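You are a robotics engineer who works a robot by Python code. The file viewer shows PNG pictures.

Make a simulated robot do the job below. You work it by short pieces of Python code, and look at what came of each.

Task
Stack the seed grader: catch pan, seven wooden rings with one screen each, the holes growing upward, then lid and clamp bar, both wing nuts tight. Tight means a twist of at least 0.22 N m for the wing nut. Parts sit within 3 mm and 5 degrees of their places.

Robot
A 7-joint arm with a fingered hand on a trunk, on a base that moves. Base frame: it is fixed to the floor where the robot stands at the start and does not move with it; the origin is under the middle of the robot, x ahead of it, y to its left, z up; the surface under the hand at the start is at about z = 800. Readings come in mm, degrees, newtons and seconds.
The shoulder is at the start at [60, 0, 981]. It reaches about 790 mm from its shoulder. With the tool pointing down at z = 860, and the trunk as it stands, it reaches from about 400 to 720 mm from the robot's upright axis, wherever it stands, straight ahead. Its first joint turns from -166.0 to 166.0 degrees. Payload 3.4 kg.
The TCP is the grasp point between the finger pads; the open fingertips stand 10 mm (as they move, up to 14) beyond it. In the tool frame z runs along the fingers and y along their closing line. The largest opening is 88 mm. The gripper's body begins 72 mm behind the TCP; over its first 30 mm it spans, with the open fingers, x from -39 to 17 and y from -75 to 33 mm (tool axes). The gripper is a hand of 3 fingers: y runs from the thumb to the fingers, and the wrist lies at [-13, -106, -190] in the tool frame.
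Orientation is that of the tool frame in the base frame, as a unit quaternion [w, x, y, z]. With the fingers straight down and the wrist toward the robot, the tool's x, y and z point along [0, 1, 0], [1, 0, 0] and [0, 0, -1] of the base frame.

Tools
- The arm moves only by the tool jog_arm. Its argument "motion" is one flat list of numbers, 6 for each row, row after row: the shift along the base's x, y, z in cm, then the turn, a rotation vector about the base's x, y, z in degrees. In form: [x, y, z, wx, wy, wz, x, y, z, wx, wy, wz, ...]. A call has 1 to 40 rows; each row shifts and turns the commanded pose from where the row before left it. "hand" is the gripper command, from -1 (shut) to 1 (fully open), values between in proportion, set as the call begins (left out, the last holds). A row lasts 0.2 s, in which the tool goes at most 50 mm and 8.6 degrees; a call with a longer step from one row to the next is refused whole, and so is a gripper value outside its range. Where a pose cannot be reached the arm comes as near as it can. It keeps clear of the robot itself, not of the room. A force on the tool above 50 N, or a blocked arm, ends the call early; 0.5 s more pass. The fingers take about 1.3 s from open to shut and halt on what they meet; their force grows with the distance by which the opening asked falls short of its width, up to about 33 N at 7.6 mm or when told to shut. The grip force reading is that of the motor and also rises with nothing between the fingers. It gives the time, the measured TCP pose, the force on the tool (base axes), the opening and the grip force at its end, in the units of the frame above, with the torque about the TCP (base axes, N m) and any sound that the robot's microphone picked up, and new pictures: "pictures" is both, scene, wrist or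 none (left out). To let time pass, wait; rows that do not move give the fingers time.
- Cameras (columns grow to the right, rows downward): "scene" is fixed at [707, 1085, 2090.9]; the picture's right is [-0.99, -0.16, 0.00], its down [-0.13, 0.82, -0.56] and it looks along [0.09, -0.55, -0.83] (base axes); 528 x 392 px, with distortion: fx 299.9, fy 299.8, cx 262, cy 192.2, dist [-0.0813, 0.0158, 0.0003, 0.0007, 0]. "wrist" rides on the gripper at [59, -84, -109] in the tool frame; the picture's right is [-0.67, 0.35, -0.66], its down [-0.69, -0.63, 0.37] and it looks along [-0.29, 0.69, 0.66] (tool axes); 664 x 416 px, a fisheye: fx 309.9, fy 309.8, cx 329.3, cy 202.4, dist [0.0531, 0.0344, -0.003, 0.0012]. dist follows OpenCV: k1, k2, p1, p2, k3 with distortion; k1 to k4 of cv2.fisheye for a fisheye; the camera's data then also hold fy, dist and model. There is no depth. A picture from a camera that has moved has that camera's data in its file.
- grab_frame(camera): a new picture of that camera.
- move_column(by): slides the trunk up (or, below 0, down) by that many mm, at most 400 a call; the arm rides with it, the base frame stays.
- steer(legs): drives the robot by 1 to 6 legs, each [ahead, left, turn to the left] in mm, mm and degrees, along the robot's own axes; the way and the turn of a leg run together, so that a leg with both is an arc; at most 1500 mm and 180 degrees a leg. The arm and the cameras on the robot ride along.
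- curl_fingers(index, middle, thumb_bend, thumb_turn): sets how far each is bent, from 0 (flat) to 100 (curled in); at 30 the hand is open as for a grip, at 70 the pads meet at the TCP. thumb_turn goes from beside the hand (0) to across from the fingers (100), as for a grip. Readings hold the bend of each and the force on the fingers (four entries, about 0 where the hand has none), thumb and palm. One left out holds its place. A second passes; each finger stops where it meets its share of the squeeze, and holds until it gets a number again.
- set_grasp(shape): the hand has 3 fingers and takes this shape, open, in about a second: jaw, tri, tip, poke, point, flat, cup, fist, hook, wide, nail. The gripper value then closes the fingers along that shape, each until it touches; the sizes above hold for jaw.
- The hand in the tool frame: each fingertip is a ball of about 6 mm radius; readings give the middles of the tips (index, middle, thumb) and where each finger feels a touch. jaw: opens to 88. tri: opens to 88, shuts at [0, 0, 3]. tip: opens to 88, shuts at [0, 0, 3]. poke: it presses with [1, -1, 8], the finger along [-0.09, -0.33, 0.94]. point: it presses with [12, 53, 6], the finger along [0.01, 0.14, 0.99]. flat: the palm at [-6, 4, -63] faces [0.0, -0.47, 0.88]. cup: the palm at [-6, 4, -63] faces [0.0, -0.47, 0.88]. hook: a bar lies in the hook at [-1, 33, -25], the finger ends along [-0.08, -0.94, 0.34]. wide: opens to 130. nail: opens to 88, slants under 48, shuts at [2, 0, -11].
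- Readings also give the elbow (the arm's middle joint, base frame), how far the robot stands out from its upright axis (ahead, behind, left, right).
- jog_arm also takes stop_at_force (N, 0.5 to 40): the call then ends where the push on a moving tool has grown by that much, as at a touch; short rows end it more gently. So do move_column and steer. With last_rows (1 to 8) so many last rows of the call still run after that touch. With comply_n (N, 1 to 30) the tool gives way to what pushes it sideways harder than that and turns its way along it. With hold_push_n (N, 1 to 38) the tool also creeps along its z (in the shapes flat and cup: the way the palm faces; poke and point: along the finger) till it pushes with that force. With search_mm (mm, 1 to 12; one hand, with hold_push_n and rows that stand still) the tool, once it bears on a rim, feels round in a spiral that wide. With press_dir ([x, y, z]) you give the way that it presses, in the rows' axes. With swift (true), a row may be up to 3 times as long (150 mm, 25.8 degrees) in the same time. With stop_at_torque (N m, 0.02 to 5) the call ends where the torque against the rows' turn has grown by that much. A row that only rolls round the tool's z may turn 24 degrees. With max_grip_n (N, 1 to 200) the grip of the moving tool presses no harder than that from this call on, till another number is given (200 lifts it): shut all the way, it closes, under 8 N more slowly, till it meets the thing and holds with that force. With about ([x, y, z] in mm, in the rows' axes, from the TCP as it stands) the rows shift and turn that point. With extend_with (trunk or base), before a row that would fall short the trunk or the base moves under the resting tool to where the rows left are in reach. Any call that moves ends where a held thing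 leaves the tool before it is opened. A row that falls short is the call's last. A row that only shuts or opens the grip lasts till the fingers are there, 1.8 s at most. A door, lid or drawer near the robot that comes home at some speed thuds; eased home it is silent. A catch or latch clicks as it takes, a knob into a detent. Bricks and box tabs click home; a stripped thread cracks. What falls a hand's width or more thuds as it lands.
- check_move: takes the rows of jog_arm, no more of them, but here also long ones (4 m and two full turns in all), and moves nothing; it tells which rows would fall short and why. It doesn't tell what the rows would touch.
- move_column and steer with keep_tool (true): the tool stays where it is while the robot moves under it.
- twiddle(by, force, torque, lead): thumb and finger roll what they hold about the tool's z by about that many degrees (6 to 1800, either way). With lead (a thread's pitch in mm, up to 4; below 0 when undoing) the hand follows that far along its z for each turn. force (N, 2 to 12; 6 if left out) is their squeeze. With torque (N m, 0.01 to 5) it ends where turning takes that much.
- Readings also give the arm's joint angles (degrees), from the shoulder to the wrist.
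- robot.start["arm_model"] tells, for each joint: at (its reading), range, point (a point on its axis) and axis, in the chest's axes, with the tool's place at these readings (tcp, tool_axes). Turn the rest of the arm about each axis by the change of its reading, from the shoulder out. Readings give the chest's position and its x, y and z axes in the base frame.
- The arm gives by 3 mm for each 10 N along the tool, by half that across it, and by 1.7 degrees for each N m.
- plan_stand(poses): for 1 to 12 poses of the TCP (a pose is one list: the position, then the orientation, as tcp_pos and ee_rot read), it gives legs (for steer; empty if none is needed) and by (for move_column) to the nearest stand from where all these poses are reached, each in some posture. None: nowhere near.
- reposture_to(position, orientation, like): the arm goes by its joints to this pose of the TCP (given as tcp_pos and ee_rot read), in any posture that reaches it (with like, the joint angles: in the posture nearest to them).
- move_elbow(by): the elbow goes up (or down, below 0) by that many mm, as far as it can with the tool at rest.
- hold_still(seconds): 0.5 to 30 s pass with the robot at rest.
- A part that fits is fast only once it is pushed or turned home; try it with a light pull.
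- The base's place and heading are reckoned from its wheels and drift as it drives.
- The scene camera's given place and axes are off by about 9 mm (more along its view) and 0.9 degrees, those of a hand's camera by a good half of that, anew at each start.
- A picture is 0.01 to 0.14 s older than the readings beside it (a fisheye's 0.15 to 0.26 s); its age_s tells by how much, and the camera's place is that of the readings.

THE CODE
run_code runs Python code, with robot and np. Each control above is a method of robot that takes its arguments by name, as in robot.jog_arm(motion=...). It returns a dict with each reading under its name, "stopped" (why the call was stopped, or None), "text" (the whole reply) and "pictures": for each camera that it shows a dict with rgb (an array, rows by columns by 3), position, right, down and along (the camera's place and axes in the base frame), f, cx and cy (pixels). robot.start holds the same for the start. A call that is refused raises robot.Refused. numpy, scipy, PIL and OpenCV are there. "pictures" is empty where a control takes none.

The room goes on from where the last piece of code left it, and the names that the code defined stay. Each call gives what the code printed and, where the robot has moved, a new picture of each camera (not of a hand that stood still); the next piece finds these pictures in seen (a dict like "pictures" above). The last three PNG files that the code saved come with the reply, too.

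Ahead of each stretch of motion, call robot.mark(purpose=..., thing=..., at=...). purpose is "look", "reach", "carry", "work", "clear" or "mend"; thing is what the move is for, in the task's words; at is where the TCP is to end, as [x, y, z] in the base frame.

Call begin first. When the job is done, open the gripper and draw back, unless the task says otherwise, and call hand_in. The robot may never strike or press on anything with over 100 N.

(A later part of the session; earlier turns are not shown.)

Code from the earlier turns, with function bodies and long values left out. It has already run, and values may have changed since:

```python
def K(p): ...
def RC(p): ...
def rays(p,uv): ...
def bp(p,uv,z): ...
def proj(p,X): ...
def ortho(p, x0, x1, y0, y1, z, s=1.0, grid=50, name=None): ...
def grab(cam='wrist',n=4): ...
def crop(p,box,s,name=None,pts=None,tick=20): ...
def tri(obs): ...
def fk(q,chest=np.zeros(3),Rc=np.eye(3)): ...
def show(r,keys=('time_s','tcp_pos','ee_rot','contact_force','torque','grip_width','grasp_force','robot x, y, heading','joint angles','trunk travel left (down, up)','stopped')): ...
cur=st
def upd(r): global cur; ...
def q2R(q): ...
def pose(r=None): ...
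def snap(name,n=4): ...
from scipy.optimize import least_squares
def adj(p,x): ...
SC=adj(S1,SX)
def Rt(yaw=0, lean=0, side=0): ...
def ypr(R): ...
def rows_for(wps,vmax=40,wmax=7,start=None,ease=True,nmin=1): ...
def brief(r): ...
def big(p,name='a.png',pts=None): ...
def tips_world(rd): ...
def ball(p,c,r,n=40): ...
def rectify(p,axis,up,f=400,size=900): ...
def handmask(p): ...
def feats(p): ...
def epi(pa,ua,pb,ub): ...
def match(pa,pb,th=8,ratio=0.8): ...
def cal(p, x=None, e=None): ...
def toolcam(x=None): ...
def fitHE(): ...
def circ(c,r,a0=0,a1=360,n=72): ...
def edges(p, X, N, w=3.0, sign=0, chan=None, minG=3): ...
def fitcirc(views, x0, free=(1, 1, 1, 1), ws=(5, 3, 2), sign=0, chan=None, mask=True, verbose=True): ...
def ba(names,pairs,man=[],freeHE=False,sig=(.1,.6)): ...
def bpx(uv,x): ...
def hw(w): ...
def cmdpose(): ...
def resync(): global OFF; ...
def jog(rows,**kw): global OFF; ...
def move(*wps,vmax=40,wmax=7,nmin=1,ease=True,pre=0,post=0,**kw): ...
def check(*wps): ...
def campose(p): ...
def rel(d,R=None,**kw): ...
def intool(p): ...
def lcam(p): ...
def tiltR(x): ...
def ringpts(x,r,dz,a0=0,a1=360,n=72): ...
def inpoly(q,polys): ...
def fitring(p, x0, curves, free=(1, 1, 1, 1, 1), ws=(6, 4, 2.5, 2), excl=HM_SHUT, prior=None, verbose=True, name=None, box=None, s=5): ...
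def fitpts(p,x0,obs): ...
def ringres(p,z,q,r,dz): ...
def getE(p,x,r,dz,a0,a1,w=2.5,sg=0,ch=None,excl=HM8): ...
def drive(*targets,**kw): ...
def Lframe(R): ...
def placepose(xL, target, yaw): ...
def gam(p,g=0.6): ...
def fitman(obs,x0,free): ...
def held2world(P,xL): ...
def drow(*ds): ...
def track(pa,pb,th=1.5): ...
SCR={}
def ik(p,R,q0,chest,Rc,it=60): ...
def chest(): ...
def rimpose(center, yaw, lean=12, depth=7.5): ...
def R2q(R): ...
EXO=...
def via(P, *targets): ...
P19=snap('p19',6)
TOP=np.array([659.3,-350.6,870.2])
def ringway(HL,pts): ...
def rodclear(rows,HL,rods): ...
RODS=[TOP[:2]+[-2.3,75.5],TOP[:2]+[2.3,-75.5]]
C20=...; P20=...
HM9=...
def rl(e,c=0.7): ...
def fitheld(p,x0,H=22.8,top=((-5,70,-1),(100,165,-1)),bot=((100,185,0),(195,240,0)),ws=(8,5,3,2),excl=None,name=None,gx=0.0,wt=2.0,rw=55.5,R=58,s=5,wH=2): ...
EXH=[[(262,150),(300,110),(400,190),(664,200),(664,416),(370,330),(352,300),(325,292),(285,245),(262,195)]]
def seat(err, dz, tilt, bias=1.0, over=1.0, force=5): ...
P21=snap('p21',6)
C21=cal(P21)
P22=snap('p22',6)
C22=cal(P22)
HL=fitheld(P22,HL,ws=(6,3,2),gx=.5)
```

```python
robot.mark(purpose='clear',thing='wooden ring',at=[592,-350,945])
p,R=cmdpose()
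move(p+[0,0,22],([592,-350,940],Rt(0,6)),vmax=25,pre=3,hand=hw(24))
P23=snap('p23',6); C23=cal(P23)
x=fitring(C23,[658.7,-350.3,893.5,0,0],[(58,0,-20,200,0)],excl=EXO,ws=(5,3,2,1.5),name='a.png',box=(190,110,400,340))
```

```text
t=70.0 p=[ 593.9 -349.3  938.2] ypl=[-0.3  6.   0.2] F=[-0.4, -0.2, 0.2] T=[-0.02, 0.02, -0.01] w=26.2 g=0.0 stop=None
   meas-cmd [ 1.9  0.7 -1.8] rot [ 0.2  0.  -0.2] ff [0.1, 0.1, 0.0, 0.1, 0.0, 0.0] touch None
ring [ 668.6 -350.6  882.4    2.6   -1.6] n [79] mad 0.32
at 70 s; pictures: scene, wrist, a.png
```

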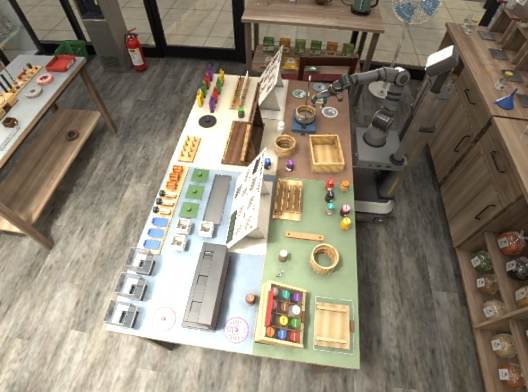

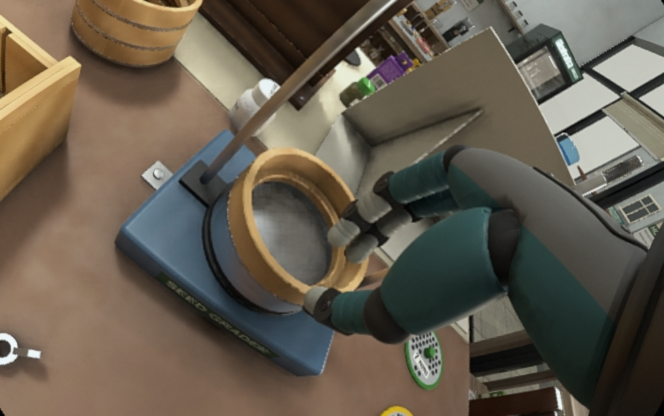

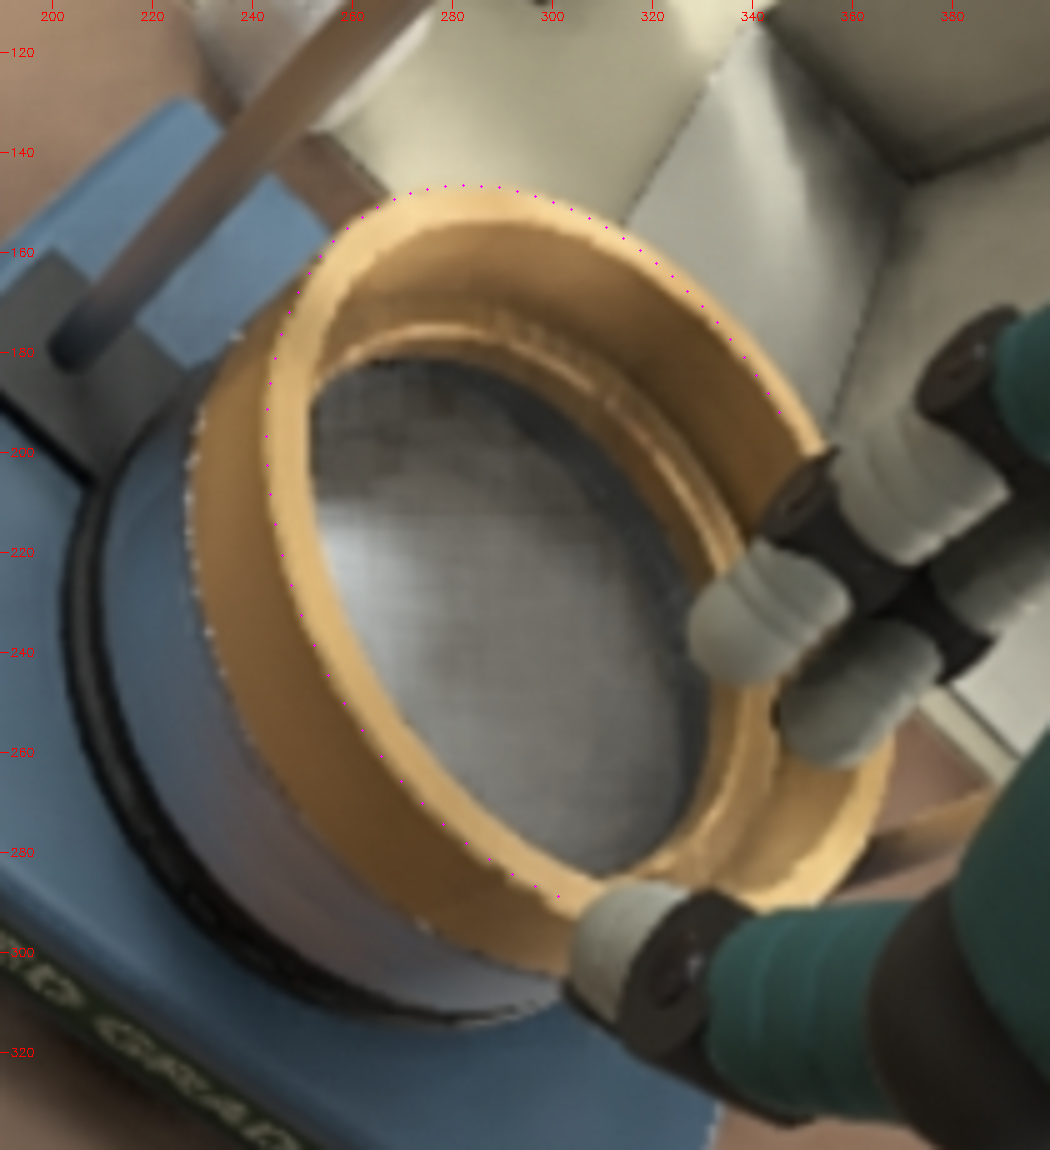

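```python
WOOD=(1,0,-1)
EXO=[[(300,298),(305,284),(325,283),(345,290),(345,245),(325,245),(325,225),(343,203),(378,165),(445,145),(470,138),(560,180),(664,205),(664,416),(590,416),(505,305),(400,345),(340,335),(300,312)],[(340,240),(380,230),(372,262),(350,266)]]
EXO=[[(300,298),(305,284),(325,283),(345,289),(375,287),(378,262),(350,266),(343,245),(325,245),(325,225),(343,203),(378,165),(445,145),(470,138),(560,180),(664,205),(664,416),(590,416),(505,305),(400,345),(340,335),(300,312)]]
def fittop(C,x0,tilt=False,name=None,ws=(5,3,2,1.5),yaw=0,excl=None):
    cv=[(58,0,-40+yaw,78+yaw,-1,WOOD),(58,0,100+yaw,215+yaw,-1),(58,0,245+yaw,310+yaw,-1,WOOD)]
    return fitring(C,[*x0[:3],0,0],cv,free=(1,1,1,tilt,tilt),excl=EXO if excl is None else excl,ws=ws,name=name)
x=fittop(C23,[658.7,-350.3,893.5],True,'a.png'); x=fittop(C23,[658.7,-350.3,893.5],False)
```

```text
ring [ 659.9 -350.2  892.7   -0.8   -0.1] n [39, 37, 11] mad 0.18
ring [ 659.2 -350.3  893.1    0.     0. ] n [39, 35, 11] mad 0.26
at 70 s; pictures: a.png
```

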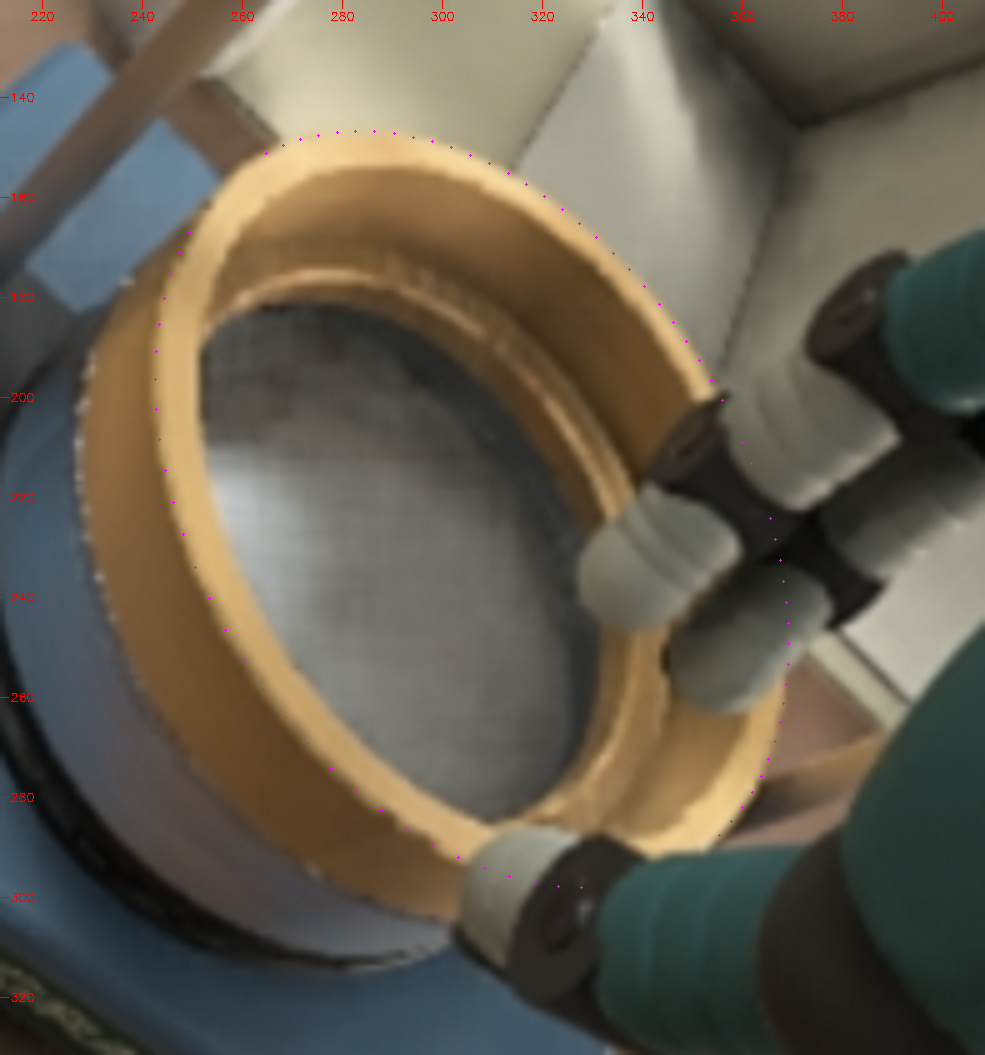

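```python
TOP=np.array([659.3,-350.3,893.1])
def knobpose(c,yaw,lean=3,h=6.3):
    # c: middle of the plate's top; tips' middles h above the plate
    R=Rt(yaw,lean); return np.array([c[0],c[1],c[2]+h])-R@[-1.2,0.5,2.5],R
gp,gR=knobpose(SCR['teal'],-32)
robot.mark(purpose='reach',thing='1 mm screen',at=gp.tolist())
wp=[([555,-440,935],Rt(-8,5)),([555,-640,895],Rt(-25,3)),(gp+[-8,5,40],gR)]
r=check(*wp,gp)
if 'every row' in r['text']:
    move(*wp,vmax=45,hand=hw(32)); print(cur['joint angles'],cur['fingertips'])
    P24=snap('p24',6); C24=cal(P24)
    x=fitring(C24,[*SCR['teal'][:3],0,0],[(50.2,0,0,360,0)],free=(1,1,0,0,0),excl=EXO,ws=(5,3,2))
    x=fitring(C24,x,[(50.2,0,0,360,0)],free=(1,1,1,0,0),excl=EXO,ws=(3,2))
    crop(C24,(180,140,400,360),5,'a.png',np.vstack([proj(C24,circ(x[:3],50.2)),proj(C24,circ(x[:3],8,n=24)),proj(C24,circ(x[:3]+[0,0,10],8,n=24))]))
```

```text
every row is in reach
fingertips at the last pose, as now bent (base frame): [[599.0, -737.0, 808.0], [591.0, -749.0, 808.0], [565.0, -722.0, 808.0]]
t=73.3 p=[ 573.4 -728.7  849.3] ypl=[-32.4   2.9  -0.3] F=[-0.4, -0.3, -0.7] T=[0.01, -0.01, 0.01] w=32.8 g=0.1 stop=None
   meas-cmd [ 1.4 -1.1 -2.7] rot [-0.2  0.3 -0.4] ff [0.1, 0.0, 0.0, 0.0, 0.1, 0.1] touch None
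[-73.5, -41.8, -102.3, 94.2, -54.1, 40.3, 18.9] [[4.7, 21.9, 3.3], [-9.1, 21.6, 3.6], [-0.2, -23.4, 1.7]]
ring [ 580.4 -734.5  802.5    0.     0. ] n [123] mad 0.18
ring [ 580.4 -734.4  802.6    0.     0. ] n [123] mad 0.19
at 73 s; pictures: scene, wrist, a.png
```

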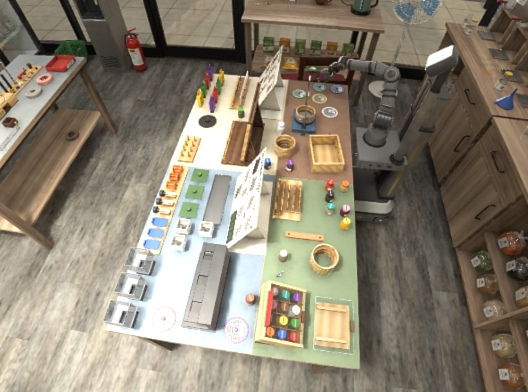

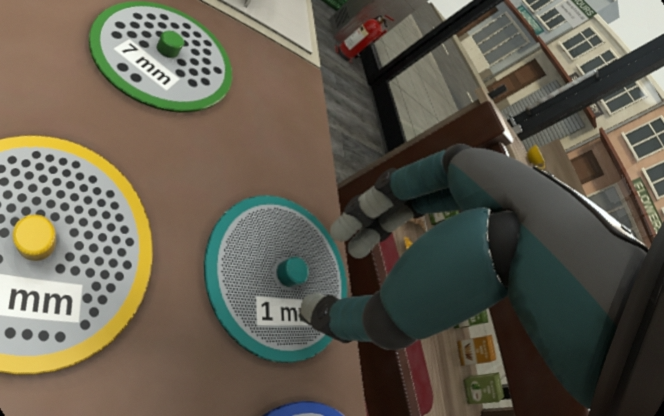

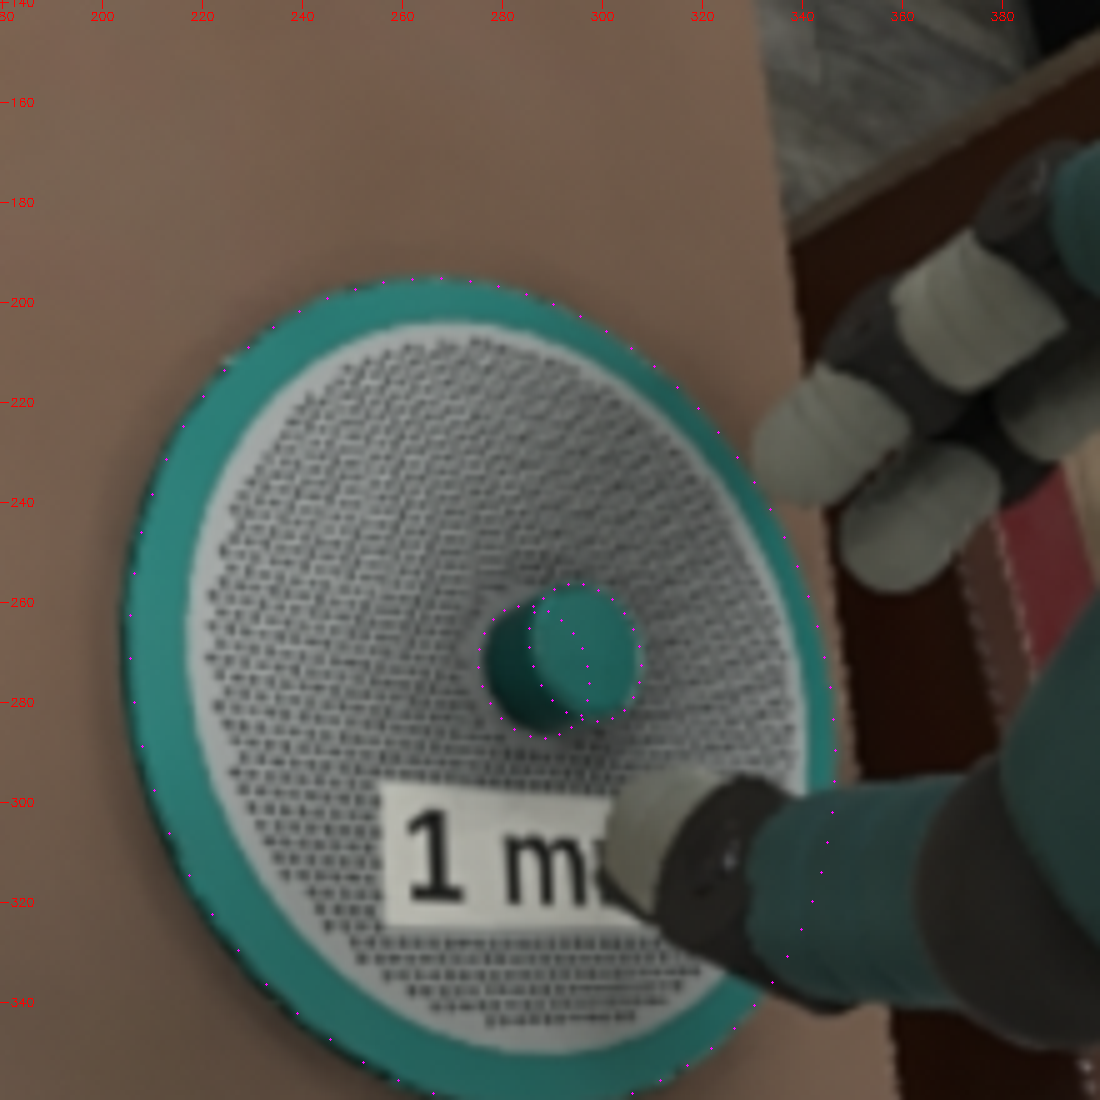

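```python
gp,gR=knobpose(x[:3],-32,3,6.2)
move(*via(P24,(gp+[0,0,14],gR),gp),vmax=18)
jog([[0]*6],hand=-1,max_grip_n=20); print(cur['fingertips'])
robot.mark(purpose='carry',thing='1 mm screen',at=[659,-350,884])
p,R=cmdpose(); move(p+[0,0,12],p+[-3,5,40],vmax=18)
P25=snap('p25',6)
HMK=[[(300,300),(305,272),(330,262),(322,235),(345,210),(372,178),(445,145),(470,138),(560,180),(664,205),(664,416),(590,416),(505,305),(400,340),(340,325),(310,312)]]
def fitscreen(P,x0=(0,-1,-9,0,3),name=None,ws=(8,5,3,2),r=50.2,arcs=((0,360,0),),chan=None):
    return fitring(lcam(P),x0,[(r,0,a,b,s,chan) for a,b,s in arcs],excl=HMK,ws=ws,name=name,prior=(np.array([0.5,-1.2,-8.8,0,3]),np.array([1.5,1.5,1,10,10])))
SL=fitscreen(P25,name='a.png')
```

```text
t=74.6 p=[ 579.5 -730.7  814.9] ypl=[-32.4   2.9  -0.2] F=[0.6, 0.0, 0.4] T=[-0.02, -0.03, 0.0] w=32.8 g=0.1 stop=None
   meas-cmd [-0.7  1.1  0.9] rot [-0.1  0.2 -0.4] ff [0.0, 0.0, 0.0, 0.0, 0.2, 0.1] touch None
t=76.5 p=[ 579.4 -730.7  814.7] ypl=[-32.4   2.9  -0.3] F=[-0.5, 0.4, 0.3] T=[-0.01, 0.01, -0.02] w=10.4 g=14.6 stop=None
   meas-cmd [-0.8  1.1  0.7] rot [-0.2  0.3 -0.4] ff [6.5, 5.3, 0.0, 0.0, 10.5, 0.0] touch [[2.0, 8.0, 3.2], [-6.8, 7.8, 2.5], [-0.2, -5.7, 2.3]]
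[[3.8, 10.8, 3.4], [-9.4, 9.9, 3.0], [-0.2, -9.9, 1.8]]
t=77.8 p=[ 579.1 -724.7  852.7] ypl=[-32.4   2.9  -0.3] F=[0.2, -0.5, -0.8] T=[0.01, 0.01, -0.01] w=10.2 g=15.1 stop=None
   meas-cmd [ 1.9  2.1 -1.3] rot [-0.2  0.3 -0.4] ff [6.4, 5.7, 0.1, 0.0, 12.2, 0.0] touch [[3.1, 8.1, 3.3], [-7.4, 7.7, 2.5], [-0.3, -5.5, 1.6]]
ring [ 0.9 -1.1 -9.9  1.1  2.6] n [103] mad 0.2
at 78 s; pictures: scene, wrist, a.png
```

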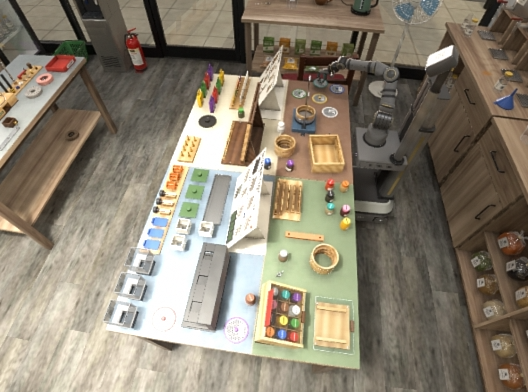

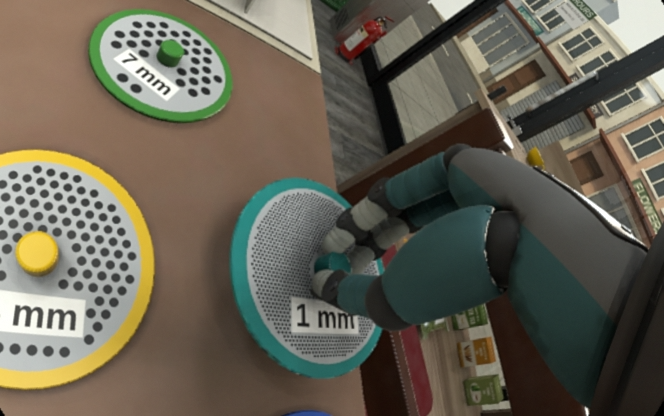

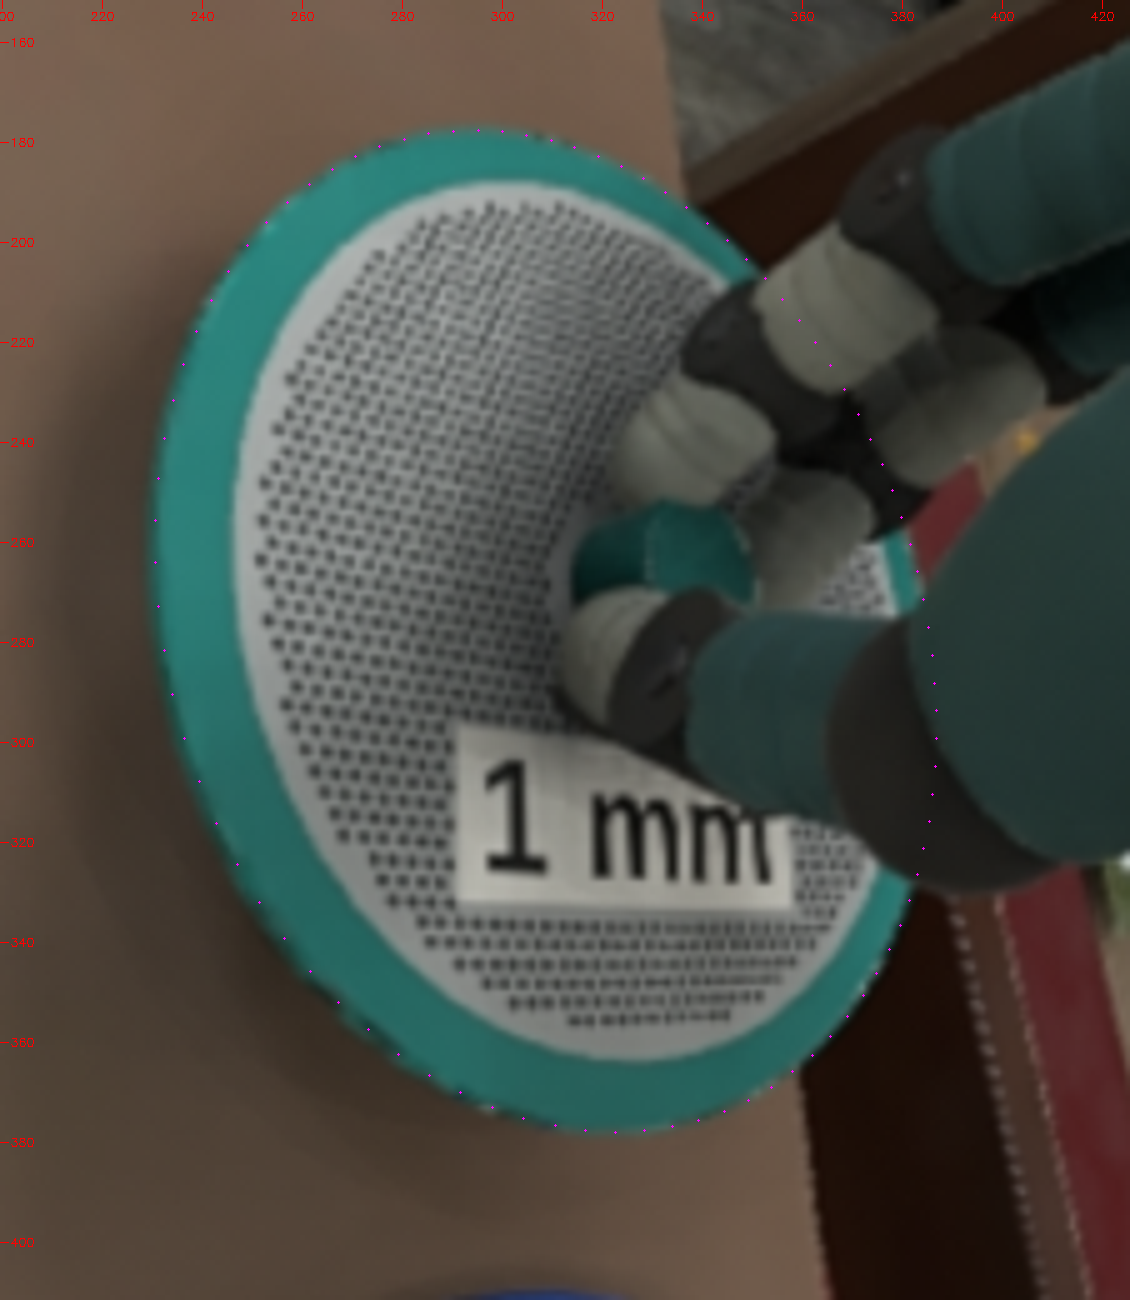

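```python
wp=ringway(SL,[(570,-640,900,-25),(555,-450,930,-10),(570,-365,930,-2),(640,-351,920,2),(*TOP[:2],TOP[2]+12,2)])
rows=rows_for(wp,42,start=cmdpose()); print(len(rows),rodclear(rows,SL,RODS)+8)
r=check(*wp)
if 'every row' in r['text']:
    jog(rows); print(cur['joint angles'])
    P26=snap('p26',6); C26=cal(P26)
    SL=fitscreen(P26,SL,ws=(4,3,2),arcs=((0,360,-1),),chan=(-1,.5,.5)); print(held2world(P26,SL))
    x=fitring(C26,[*TOP,0,0],[(58,0,95,255,-1)],free=(1,1,0,0,0),excl=HMK,ws=(4,3,2),name='a.png',box=(170,130,420,400))
```

```text
13 21.23516465058077
every row is in reach
fingertips at the last pose, as now bent (base frame): [[669.0, -343.0, 911.0], [668.0, -359.0, 912.0], [648.0, -349.0, 912.0]]
t=81.6 p=[ 660.4 -348.7  916. ] ypl=[ 1.7  2.3 -1. ] F=[0.3, 0.8, 0.7] T=[-0.04, -0.02, -0.02] w=9.6 g=20.0 stop=None
   meas-cmd [3.2 1.6 0.5] rot [ 0.1  0.4 -0.3] ff [11.0, 9.1, 0.0, 0.0, 17.3, 0.0] touch [[3.1, 8.7, 2.8], [-7.4, 7.5, 2.1], [-0.3, -5.3, 2.3]]
[-69.5, 5.4, -75.0, 102.0, 9.8, 37.5, -8.5]
ring [  1.3  -1.6 -10.   -0.3   3.3] n [102] mad 0.14
(array([ 661.9, -351.2,  905. ]), array([-1.3,  1. ]))
ring [ 658.7 -350.1  893.1    0.     0. ] n [60] mad 0.27
at 82 s; pictures: scene, wrist, a.png
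```

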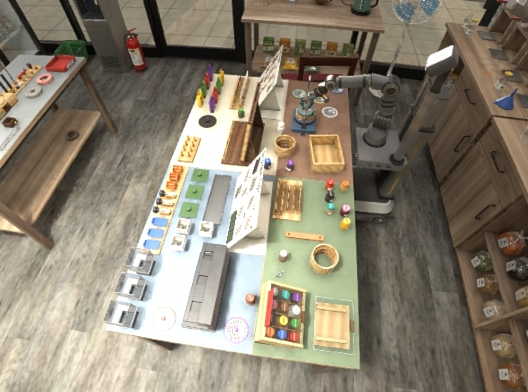

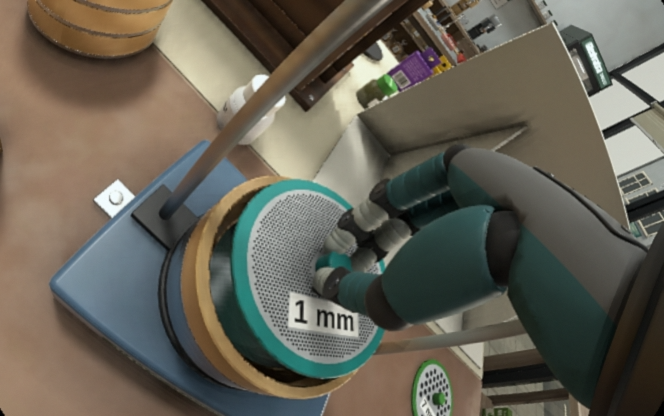

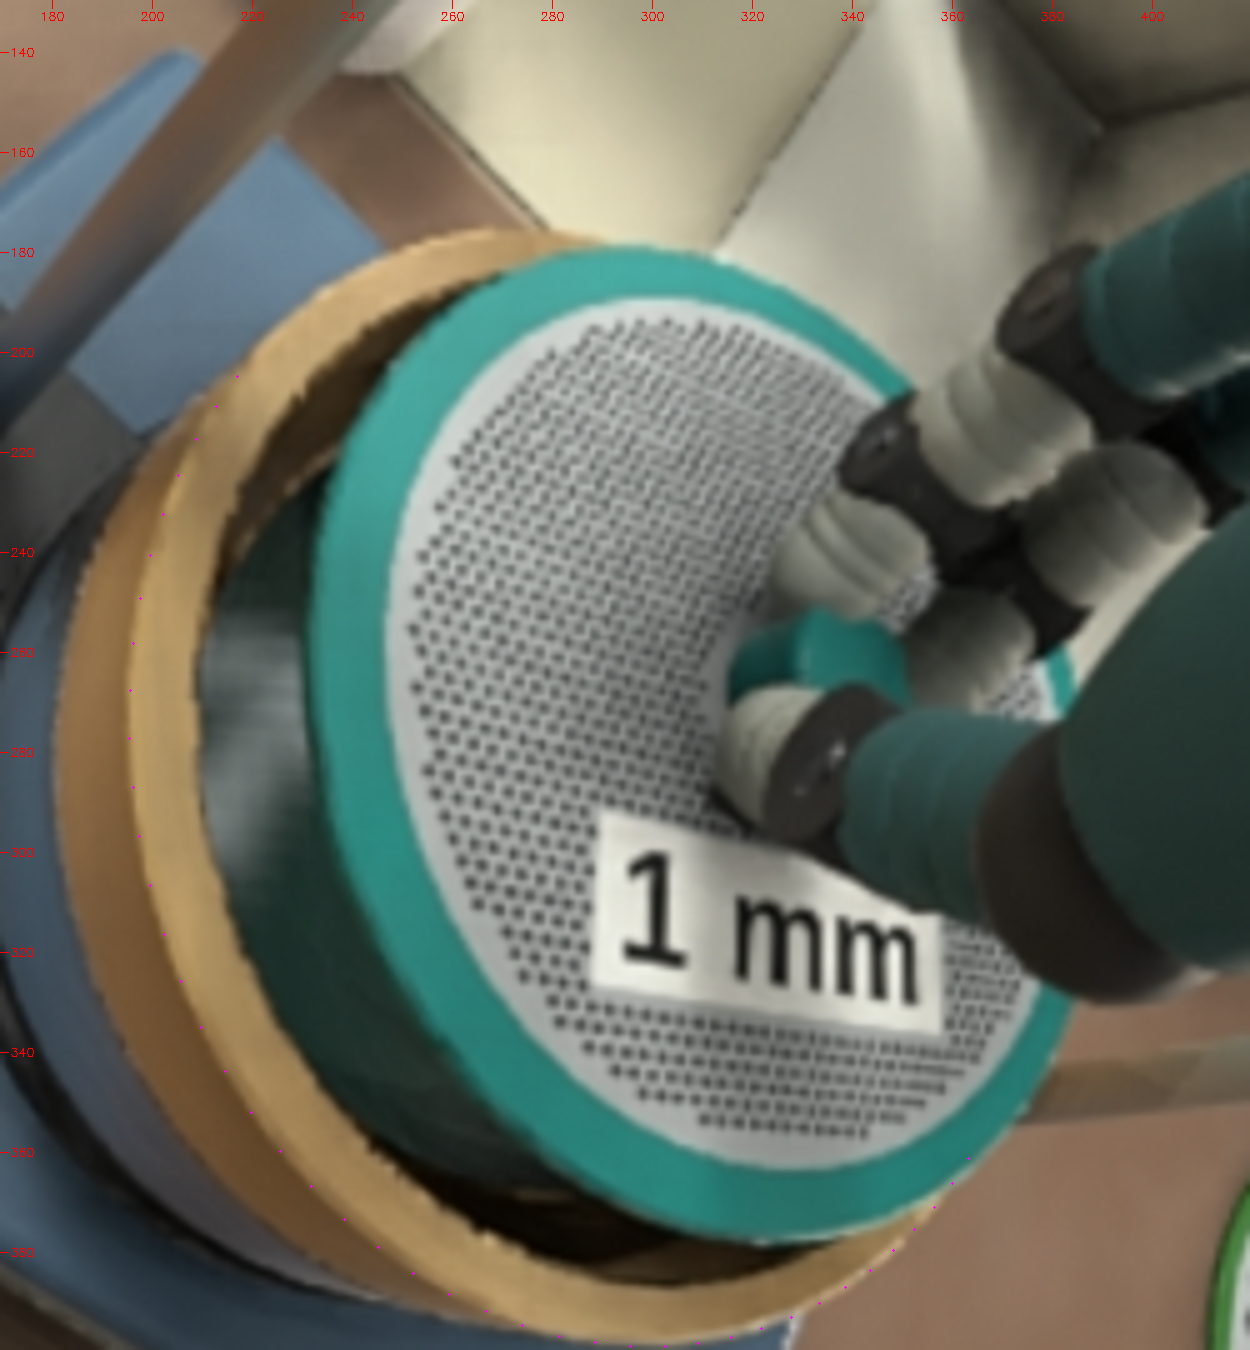

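```python
jog([[-.31,.1,-.3,1.2,-.9,0]]+[[0,0,-.5,0,0,0]]*5+[[0,0,-.25,0,0,0]]*2,stop_at_force=2.5)
P27=snap('p27',6); C27=cal(P27)
SL=fitscreen(P27,SL,ws=(4,3,2),arcs=((-60,80,-1),),chan=(-1,.5,.5),name='a.png'); print(held2world(P27,SL))
```

```text
t=83.9 p=[ 654.8 -348.8  887.1] ypl=[1.9 3.2 0.1] F=[1.1, -0.9, 0.9] T=[-0.02, -0.03, -0.04] w=9.7 g=19.5 stop=stopped in row 8: the force on the tool changed by as much as was asked; the commanded pose now lies on the row's line, as far along as the tool got
   meas-cmd [0.7 0.5 4.6] rot [ 0.   0.3 -0.1] ff [12.1, 12.8, 0.0, 0.0, 18.1, 0.1] touch [[2.3, 9.2, 3.7], [-8.5, 8.1, 4.2], [0.0, -5.2, 1.2]]
time_s: 83.9
tcp_pos: [654.8, -348.8, 887.1]
ee_rot: [0.019, 0.695, 0.718, 0.021]
contact_force: [1.1, -0.9, 0.9]
torque: [-0.02, -0.03, -0.04]
grip_width: 9.7
grasp_force: 19.5
shape: wide
bend: [66.0, 68.0, 66.0, 100.0]
finger forces: [12.1, 12.8, 0.0, 0.0, 18.1, 0.1]
fingertips: [[4.9, 10.8, 2.8], [-10.0, 8.6, 2.0], [0.2, -9.1, 2.0]]
touch: [[2.3, 9.2, 3.7], [-8.5, 8.1, 4.2], [0.0, -5.2, 1.2]]
joint angles: [-70.3, 3.8, -75.0, 108.4, 9.9, 30.7, -8.8]
elbow: [237.5, -350.6, 1138.6]
joints allow a turn about the tool's z of: [130.0, 0.0]
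trunk travel left (down, up): [-354.0, 236.0]
robot x, y, heading: [137.1, -369.2, 2.9]
stands out: [562.0, 259.0, 276.0, 276.0]
chest position: [135.4, -370.2, 881.0]
chest axes: [[0.9987, 0.0517, 0.0003], [-0.0517, 0.9987, -0.0005], [-0.0003, 0.0005, 1.0]]
stopped in row 8: the force on the tool changed by as much as was asked; the commanded pose now lies on the row's line, as far along as the tool got
ring [ 0.7 -1.8 -8.7 -0.3  3.7] n [30] mad 0.13
(array([ 654.9, -351.7,  878. ]), array([-0.3,  0.5]))
at 84 s; pictures: scene, wrist, a.png
```

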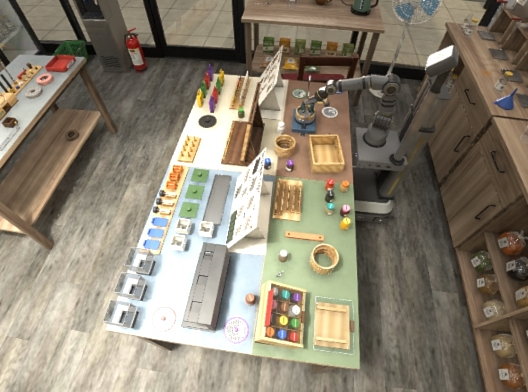

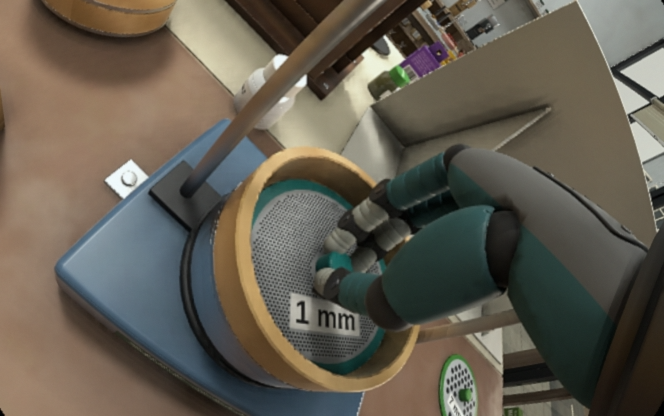

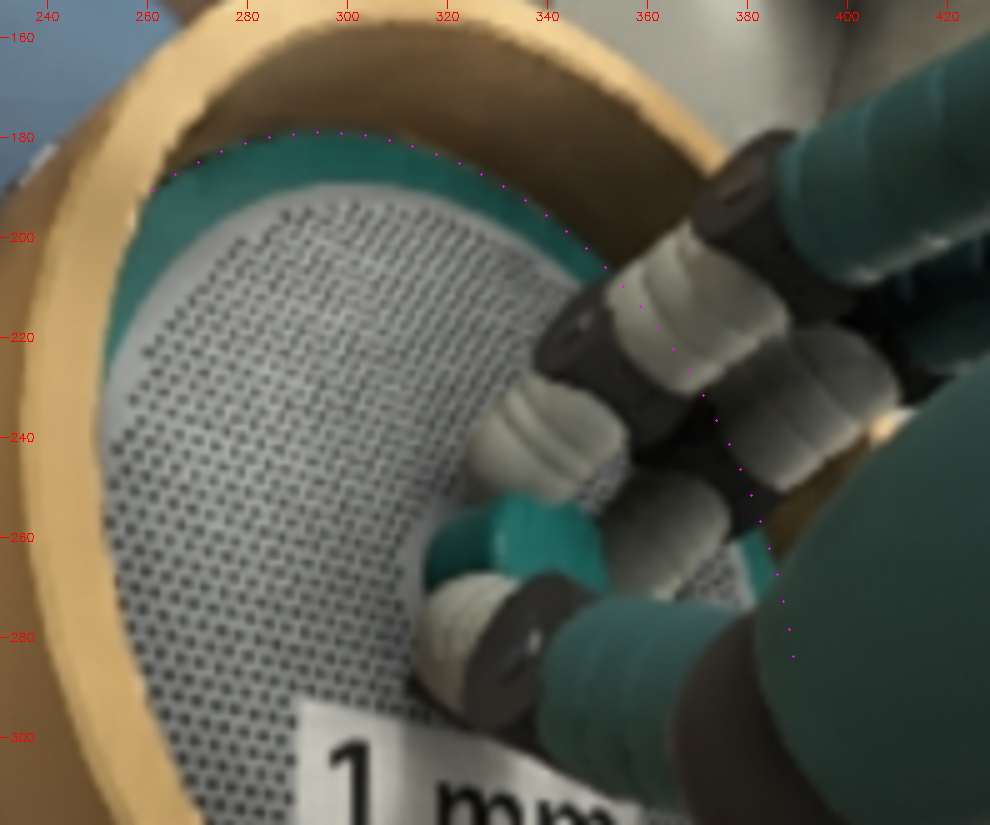

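```python
x=fitring(C27,[657,-351,893,0,0],[(58,0,20,70,-1,WOOD),(58,0,100,200,-1),(58,0,210,265,-1,WOOD)],free=(1,1,1,0,0),excl=HMK,ws=(5,3,2),name='a.png',box=(200,130,430,400))
xs=fitring(C27,[656,-351,877,0,0],[(50.2,0,-60,78,-1,(-1,.5,.5)),(44,0,-60,95,1,(-1,.5,.5)),(44,0,215,270,1,(-1,.5,.5)),(50.2,0,225,270,-1,(-1,.5,.5))],free=(1,1,1,0,0),excl=HMK,ws=(4,3,2),name='b.png',box=(200,130,430,400))
L=lcam(P26); print(fitring(L,[1.3,-1.6,-10,-.3,3.3],[(44,0,0,360,1,(-1,.5,.5))],excl=HMK,ws=(3,2)))
```

```text
ring [ 657.4 -350.7  894.4    0.     0. ] n [20, 37, 21] mad 0.19
ring [ 655.6 -351.8  877.3    0.     0. ] n [29, 35, 17, 15] mad 0.4
ring [ 1.4 -1.8 -9.1 -0.2  3.1] n [99] mad 0.06
[ 1.4 -1.8 -9.1 -0.2  3.1]
at 84 s; pictures: a.png, b.png
```

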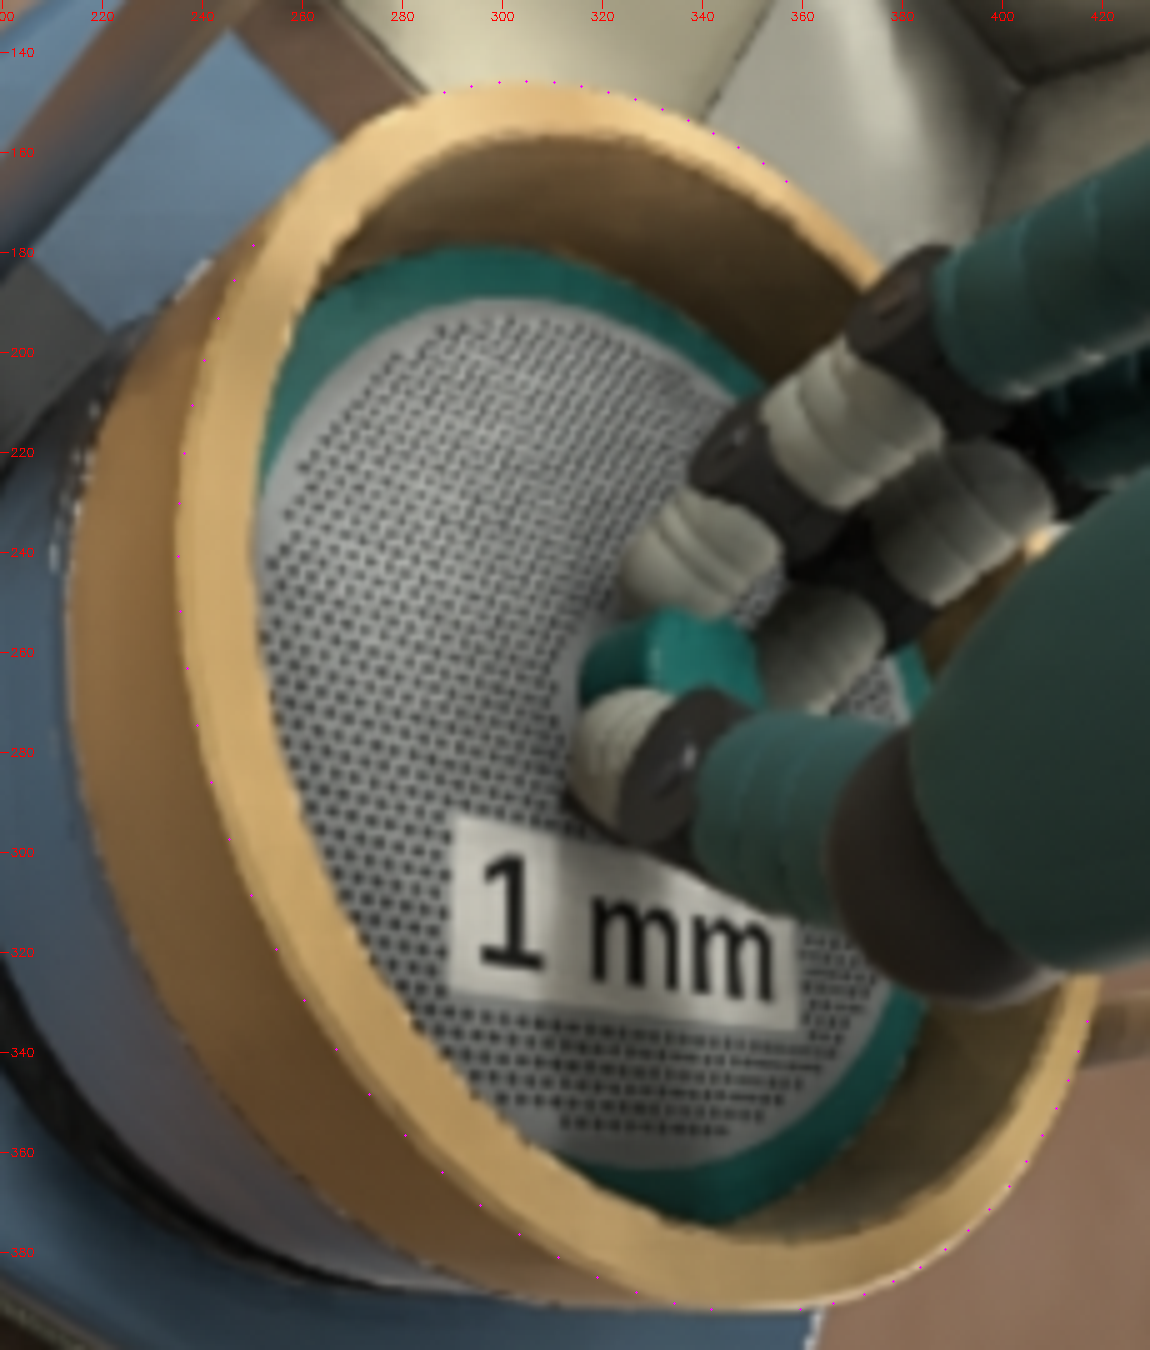

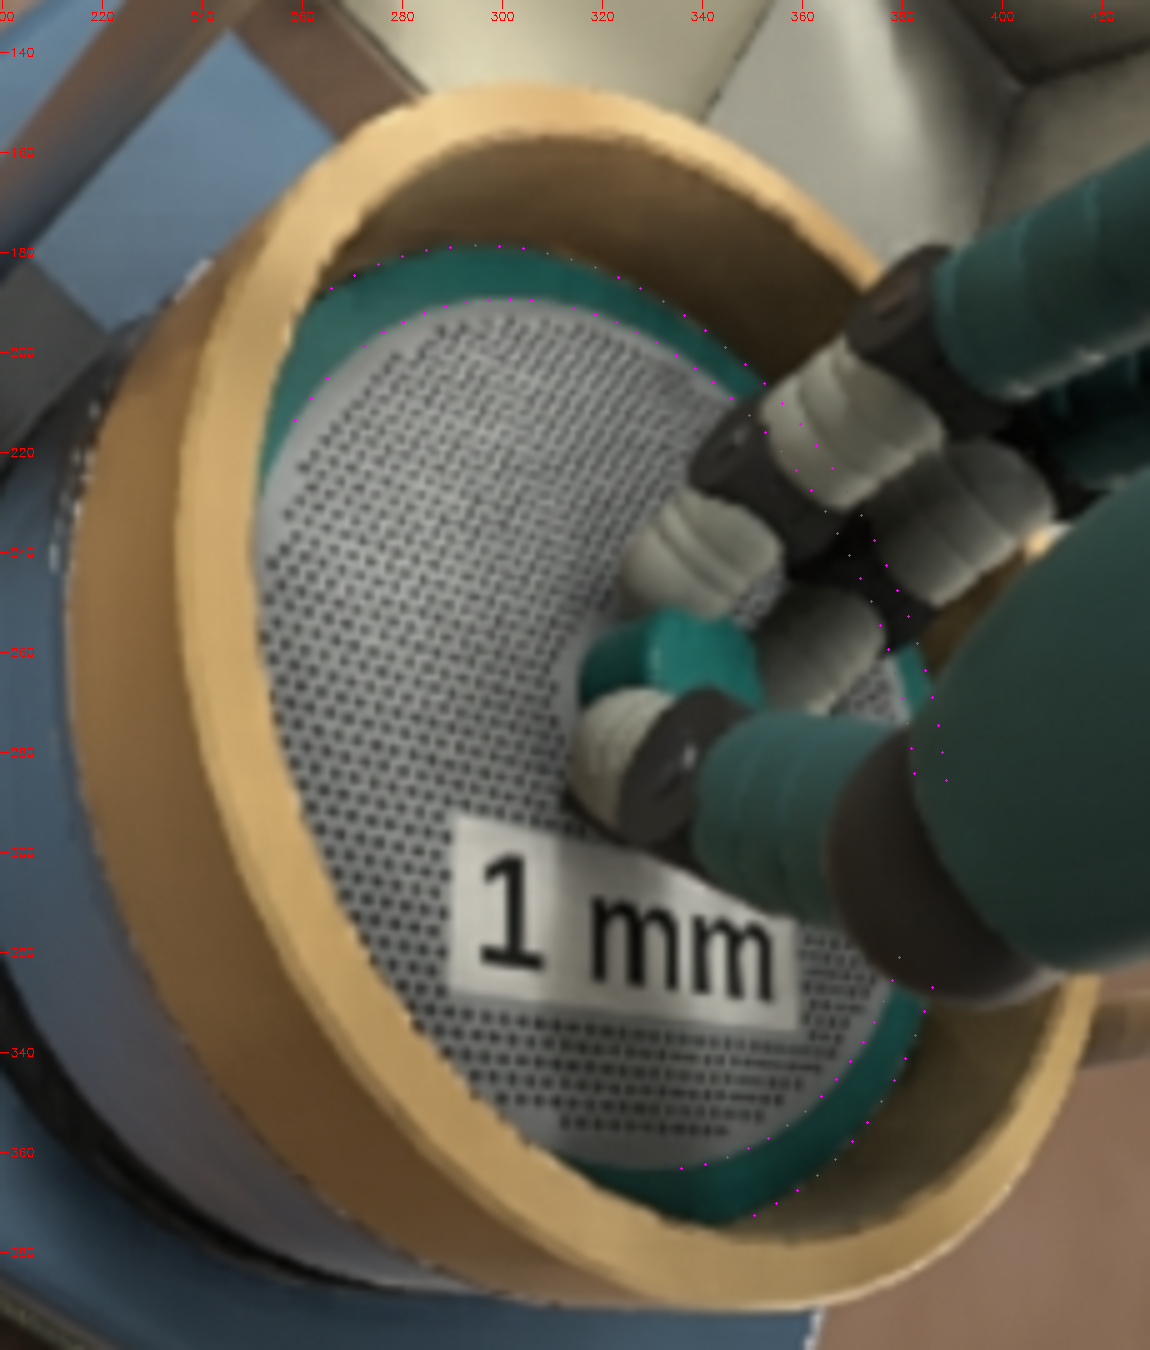

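```python
jog([[.14,.1,0,0,0,0]])
robot.mark(purpose='clear',thing='1 mm screen',at=[555,-350,1020])
p,R=cmdpose()
move(p+[0,0,25],p+[-12,0,55],([590,-350,985],Rt(2,2)),([555,-350,1025],Rt(3,0)),vmax=38,pre=2,hand=hw(30))
P28=snap('p28',6); C28=cal(P28)
x=fittop(C28,[658.5,-350.3,893.5],False,'a.png')
xs=fitring(C28,[658,-350.3,876.5,0,0],[(44,0,-100,100,1,(-1,.5,.5))],free=(1,1,0,0,0),excl=HMK,ws=(3,2))
print(cur['joint angles'],cur['stands out'])
for n,uv,z in [('red',(165,317.5),805),('lid',(207.5,120),815),('purple',(235.5,328.8),808),('corner near-left',(359,368),800),('corner far-left',(106,330),800),('corner far-right',(200,73),800),('grader L rod top',(308.3,91.5),1085)]: print(n,bp(SC,uv,z))
crop(SC,(100,290,380,392),5,'b.png');
```

```text
t=84.7 p=[ 655.9 -347.9  886.5] ypl=[ 1.9  3.2 -0.1] F=[0.2, 0.6, 0.1] T=[-0.03, 0.02, -0.01] w=9.7 g=14.0 stop=None
   meas-cmd [-0.3 -0.1 -0.6] rot [-0.2 -0.  -0. ] ff [7.2, 11.1, 0.1, 0.0, 12.7, 0.0] touch [[3.5, 7.9, 3.4], [-6.5, 7.5, 2.6], [-0.6, -5.8, 1.8]]
t=88.3 p=[ 552.7 -349.2 1024.9] ypl=[ 2.9  0.3 -0.3] F=[0.7, 0.2, -0.2] T=[0.0, -0.02, 0.0] w=30.9 g=0.0 stop=None
   meas-cmd [-2.4  0.8 -0.3] rot [-0.3 -0.3 -0.1] ff [0.0, 0.1, 0.0, 0.1, 0.1, 0.1] touch None
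ring [ 659.2 -350.8  892.6    0.     0. ] n [47, 46, 16] mad 0.19
ring [ 656.8 -350.   876.5    0.     0. ] n [80] mad 0.13
[-56.7, -28.1, -38.9, 101.3, -29.5, 65.4, 19.2] [469.0, 259.0, 276.0, 276.0]
red [1136.1  900.1  805. ]
lid [1264.3 -271.7  815. ]
purple [839.3 893.7 808. ]
corner near-left [342.7 962.  800. ]
corner far-left [1363.5  992.2  800. ]
corner far-right [1464.3 -781.1  800. ]
grader L rod top [ 666.9 -295.5 1085. ]
at 88 s; pictures: scene, wrist, a.png, b.png
```

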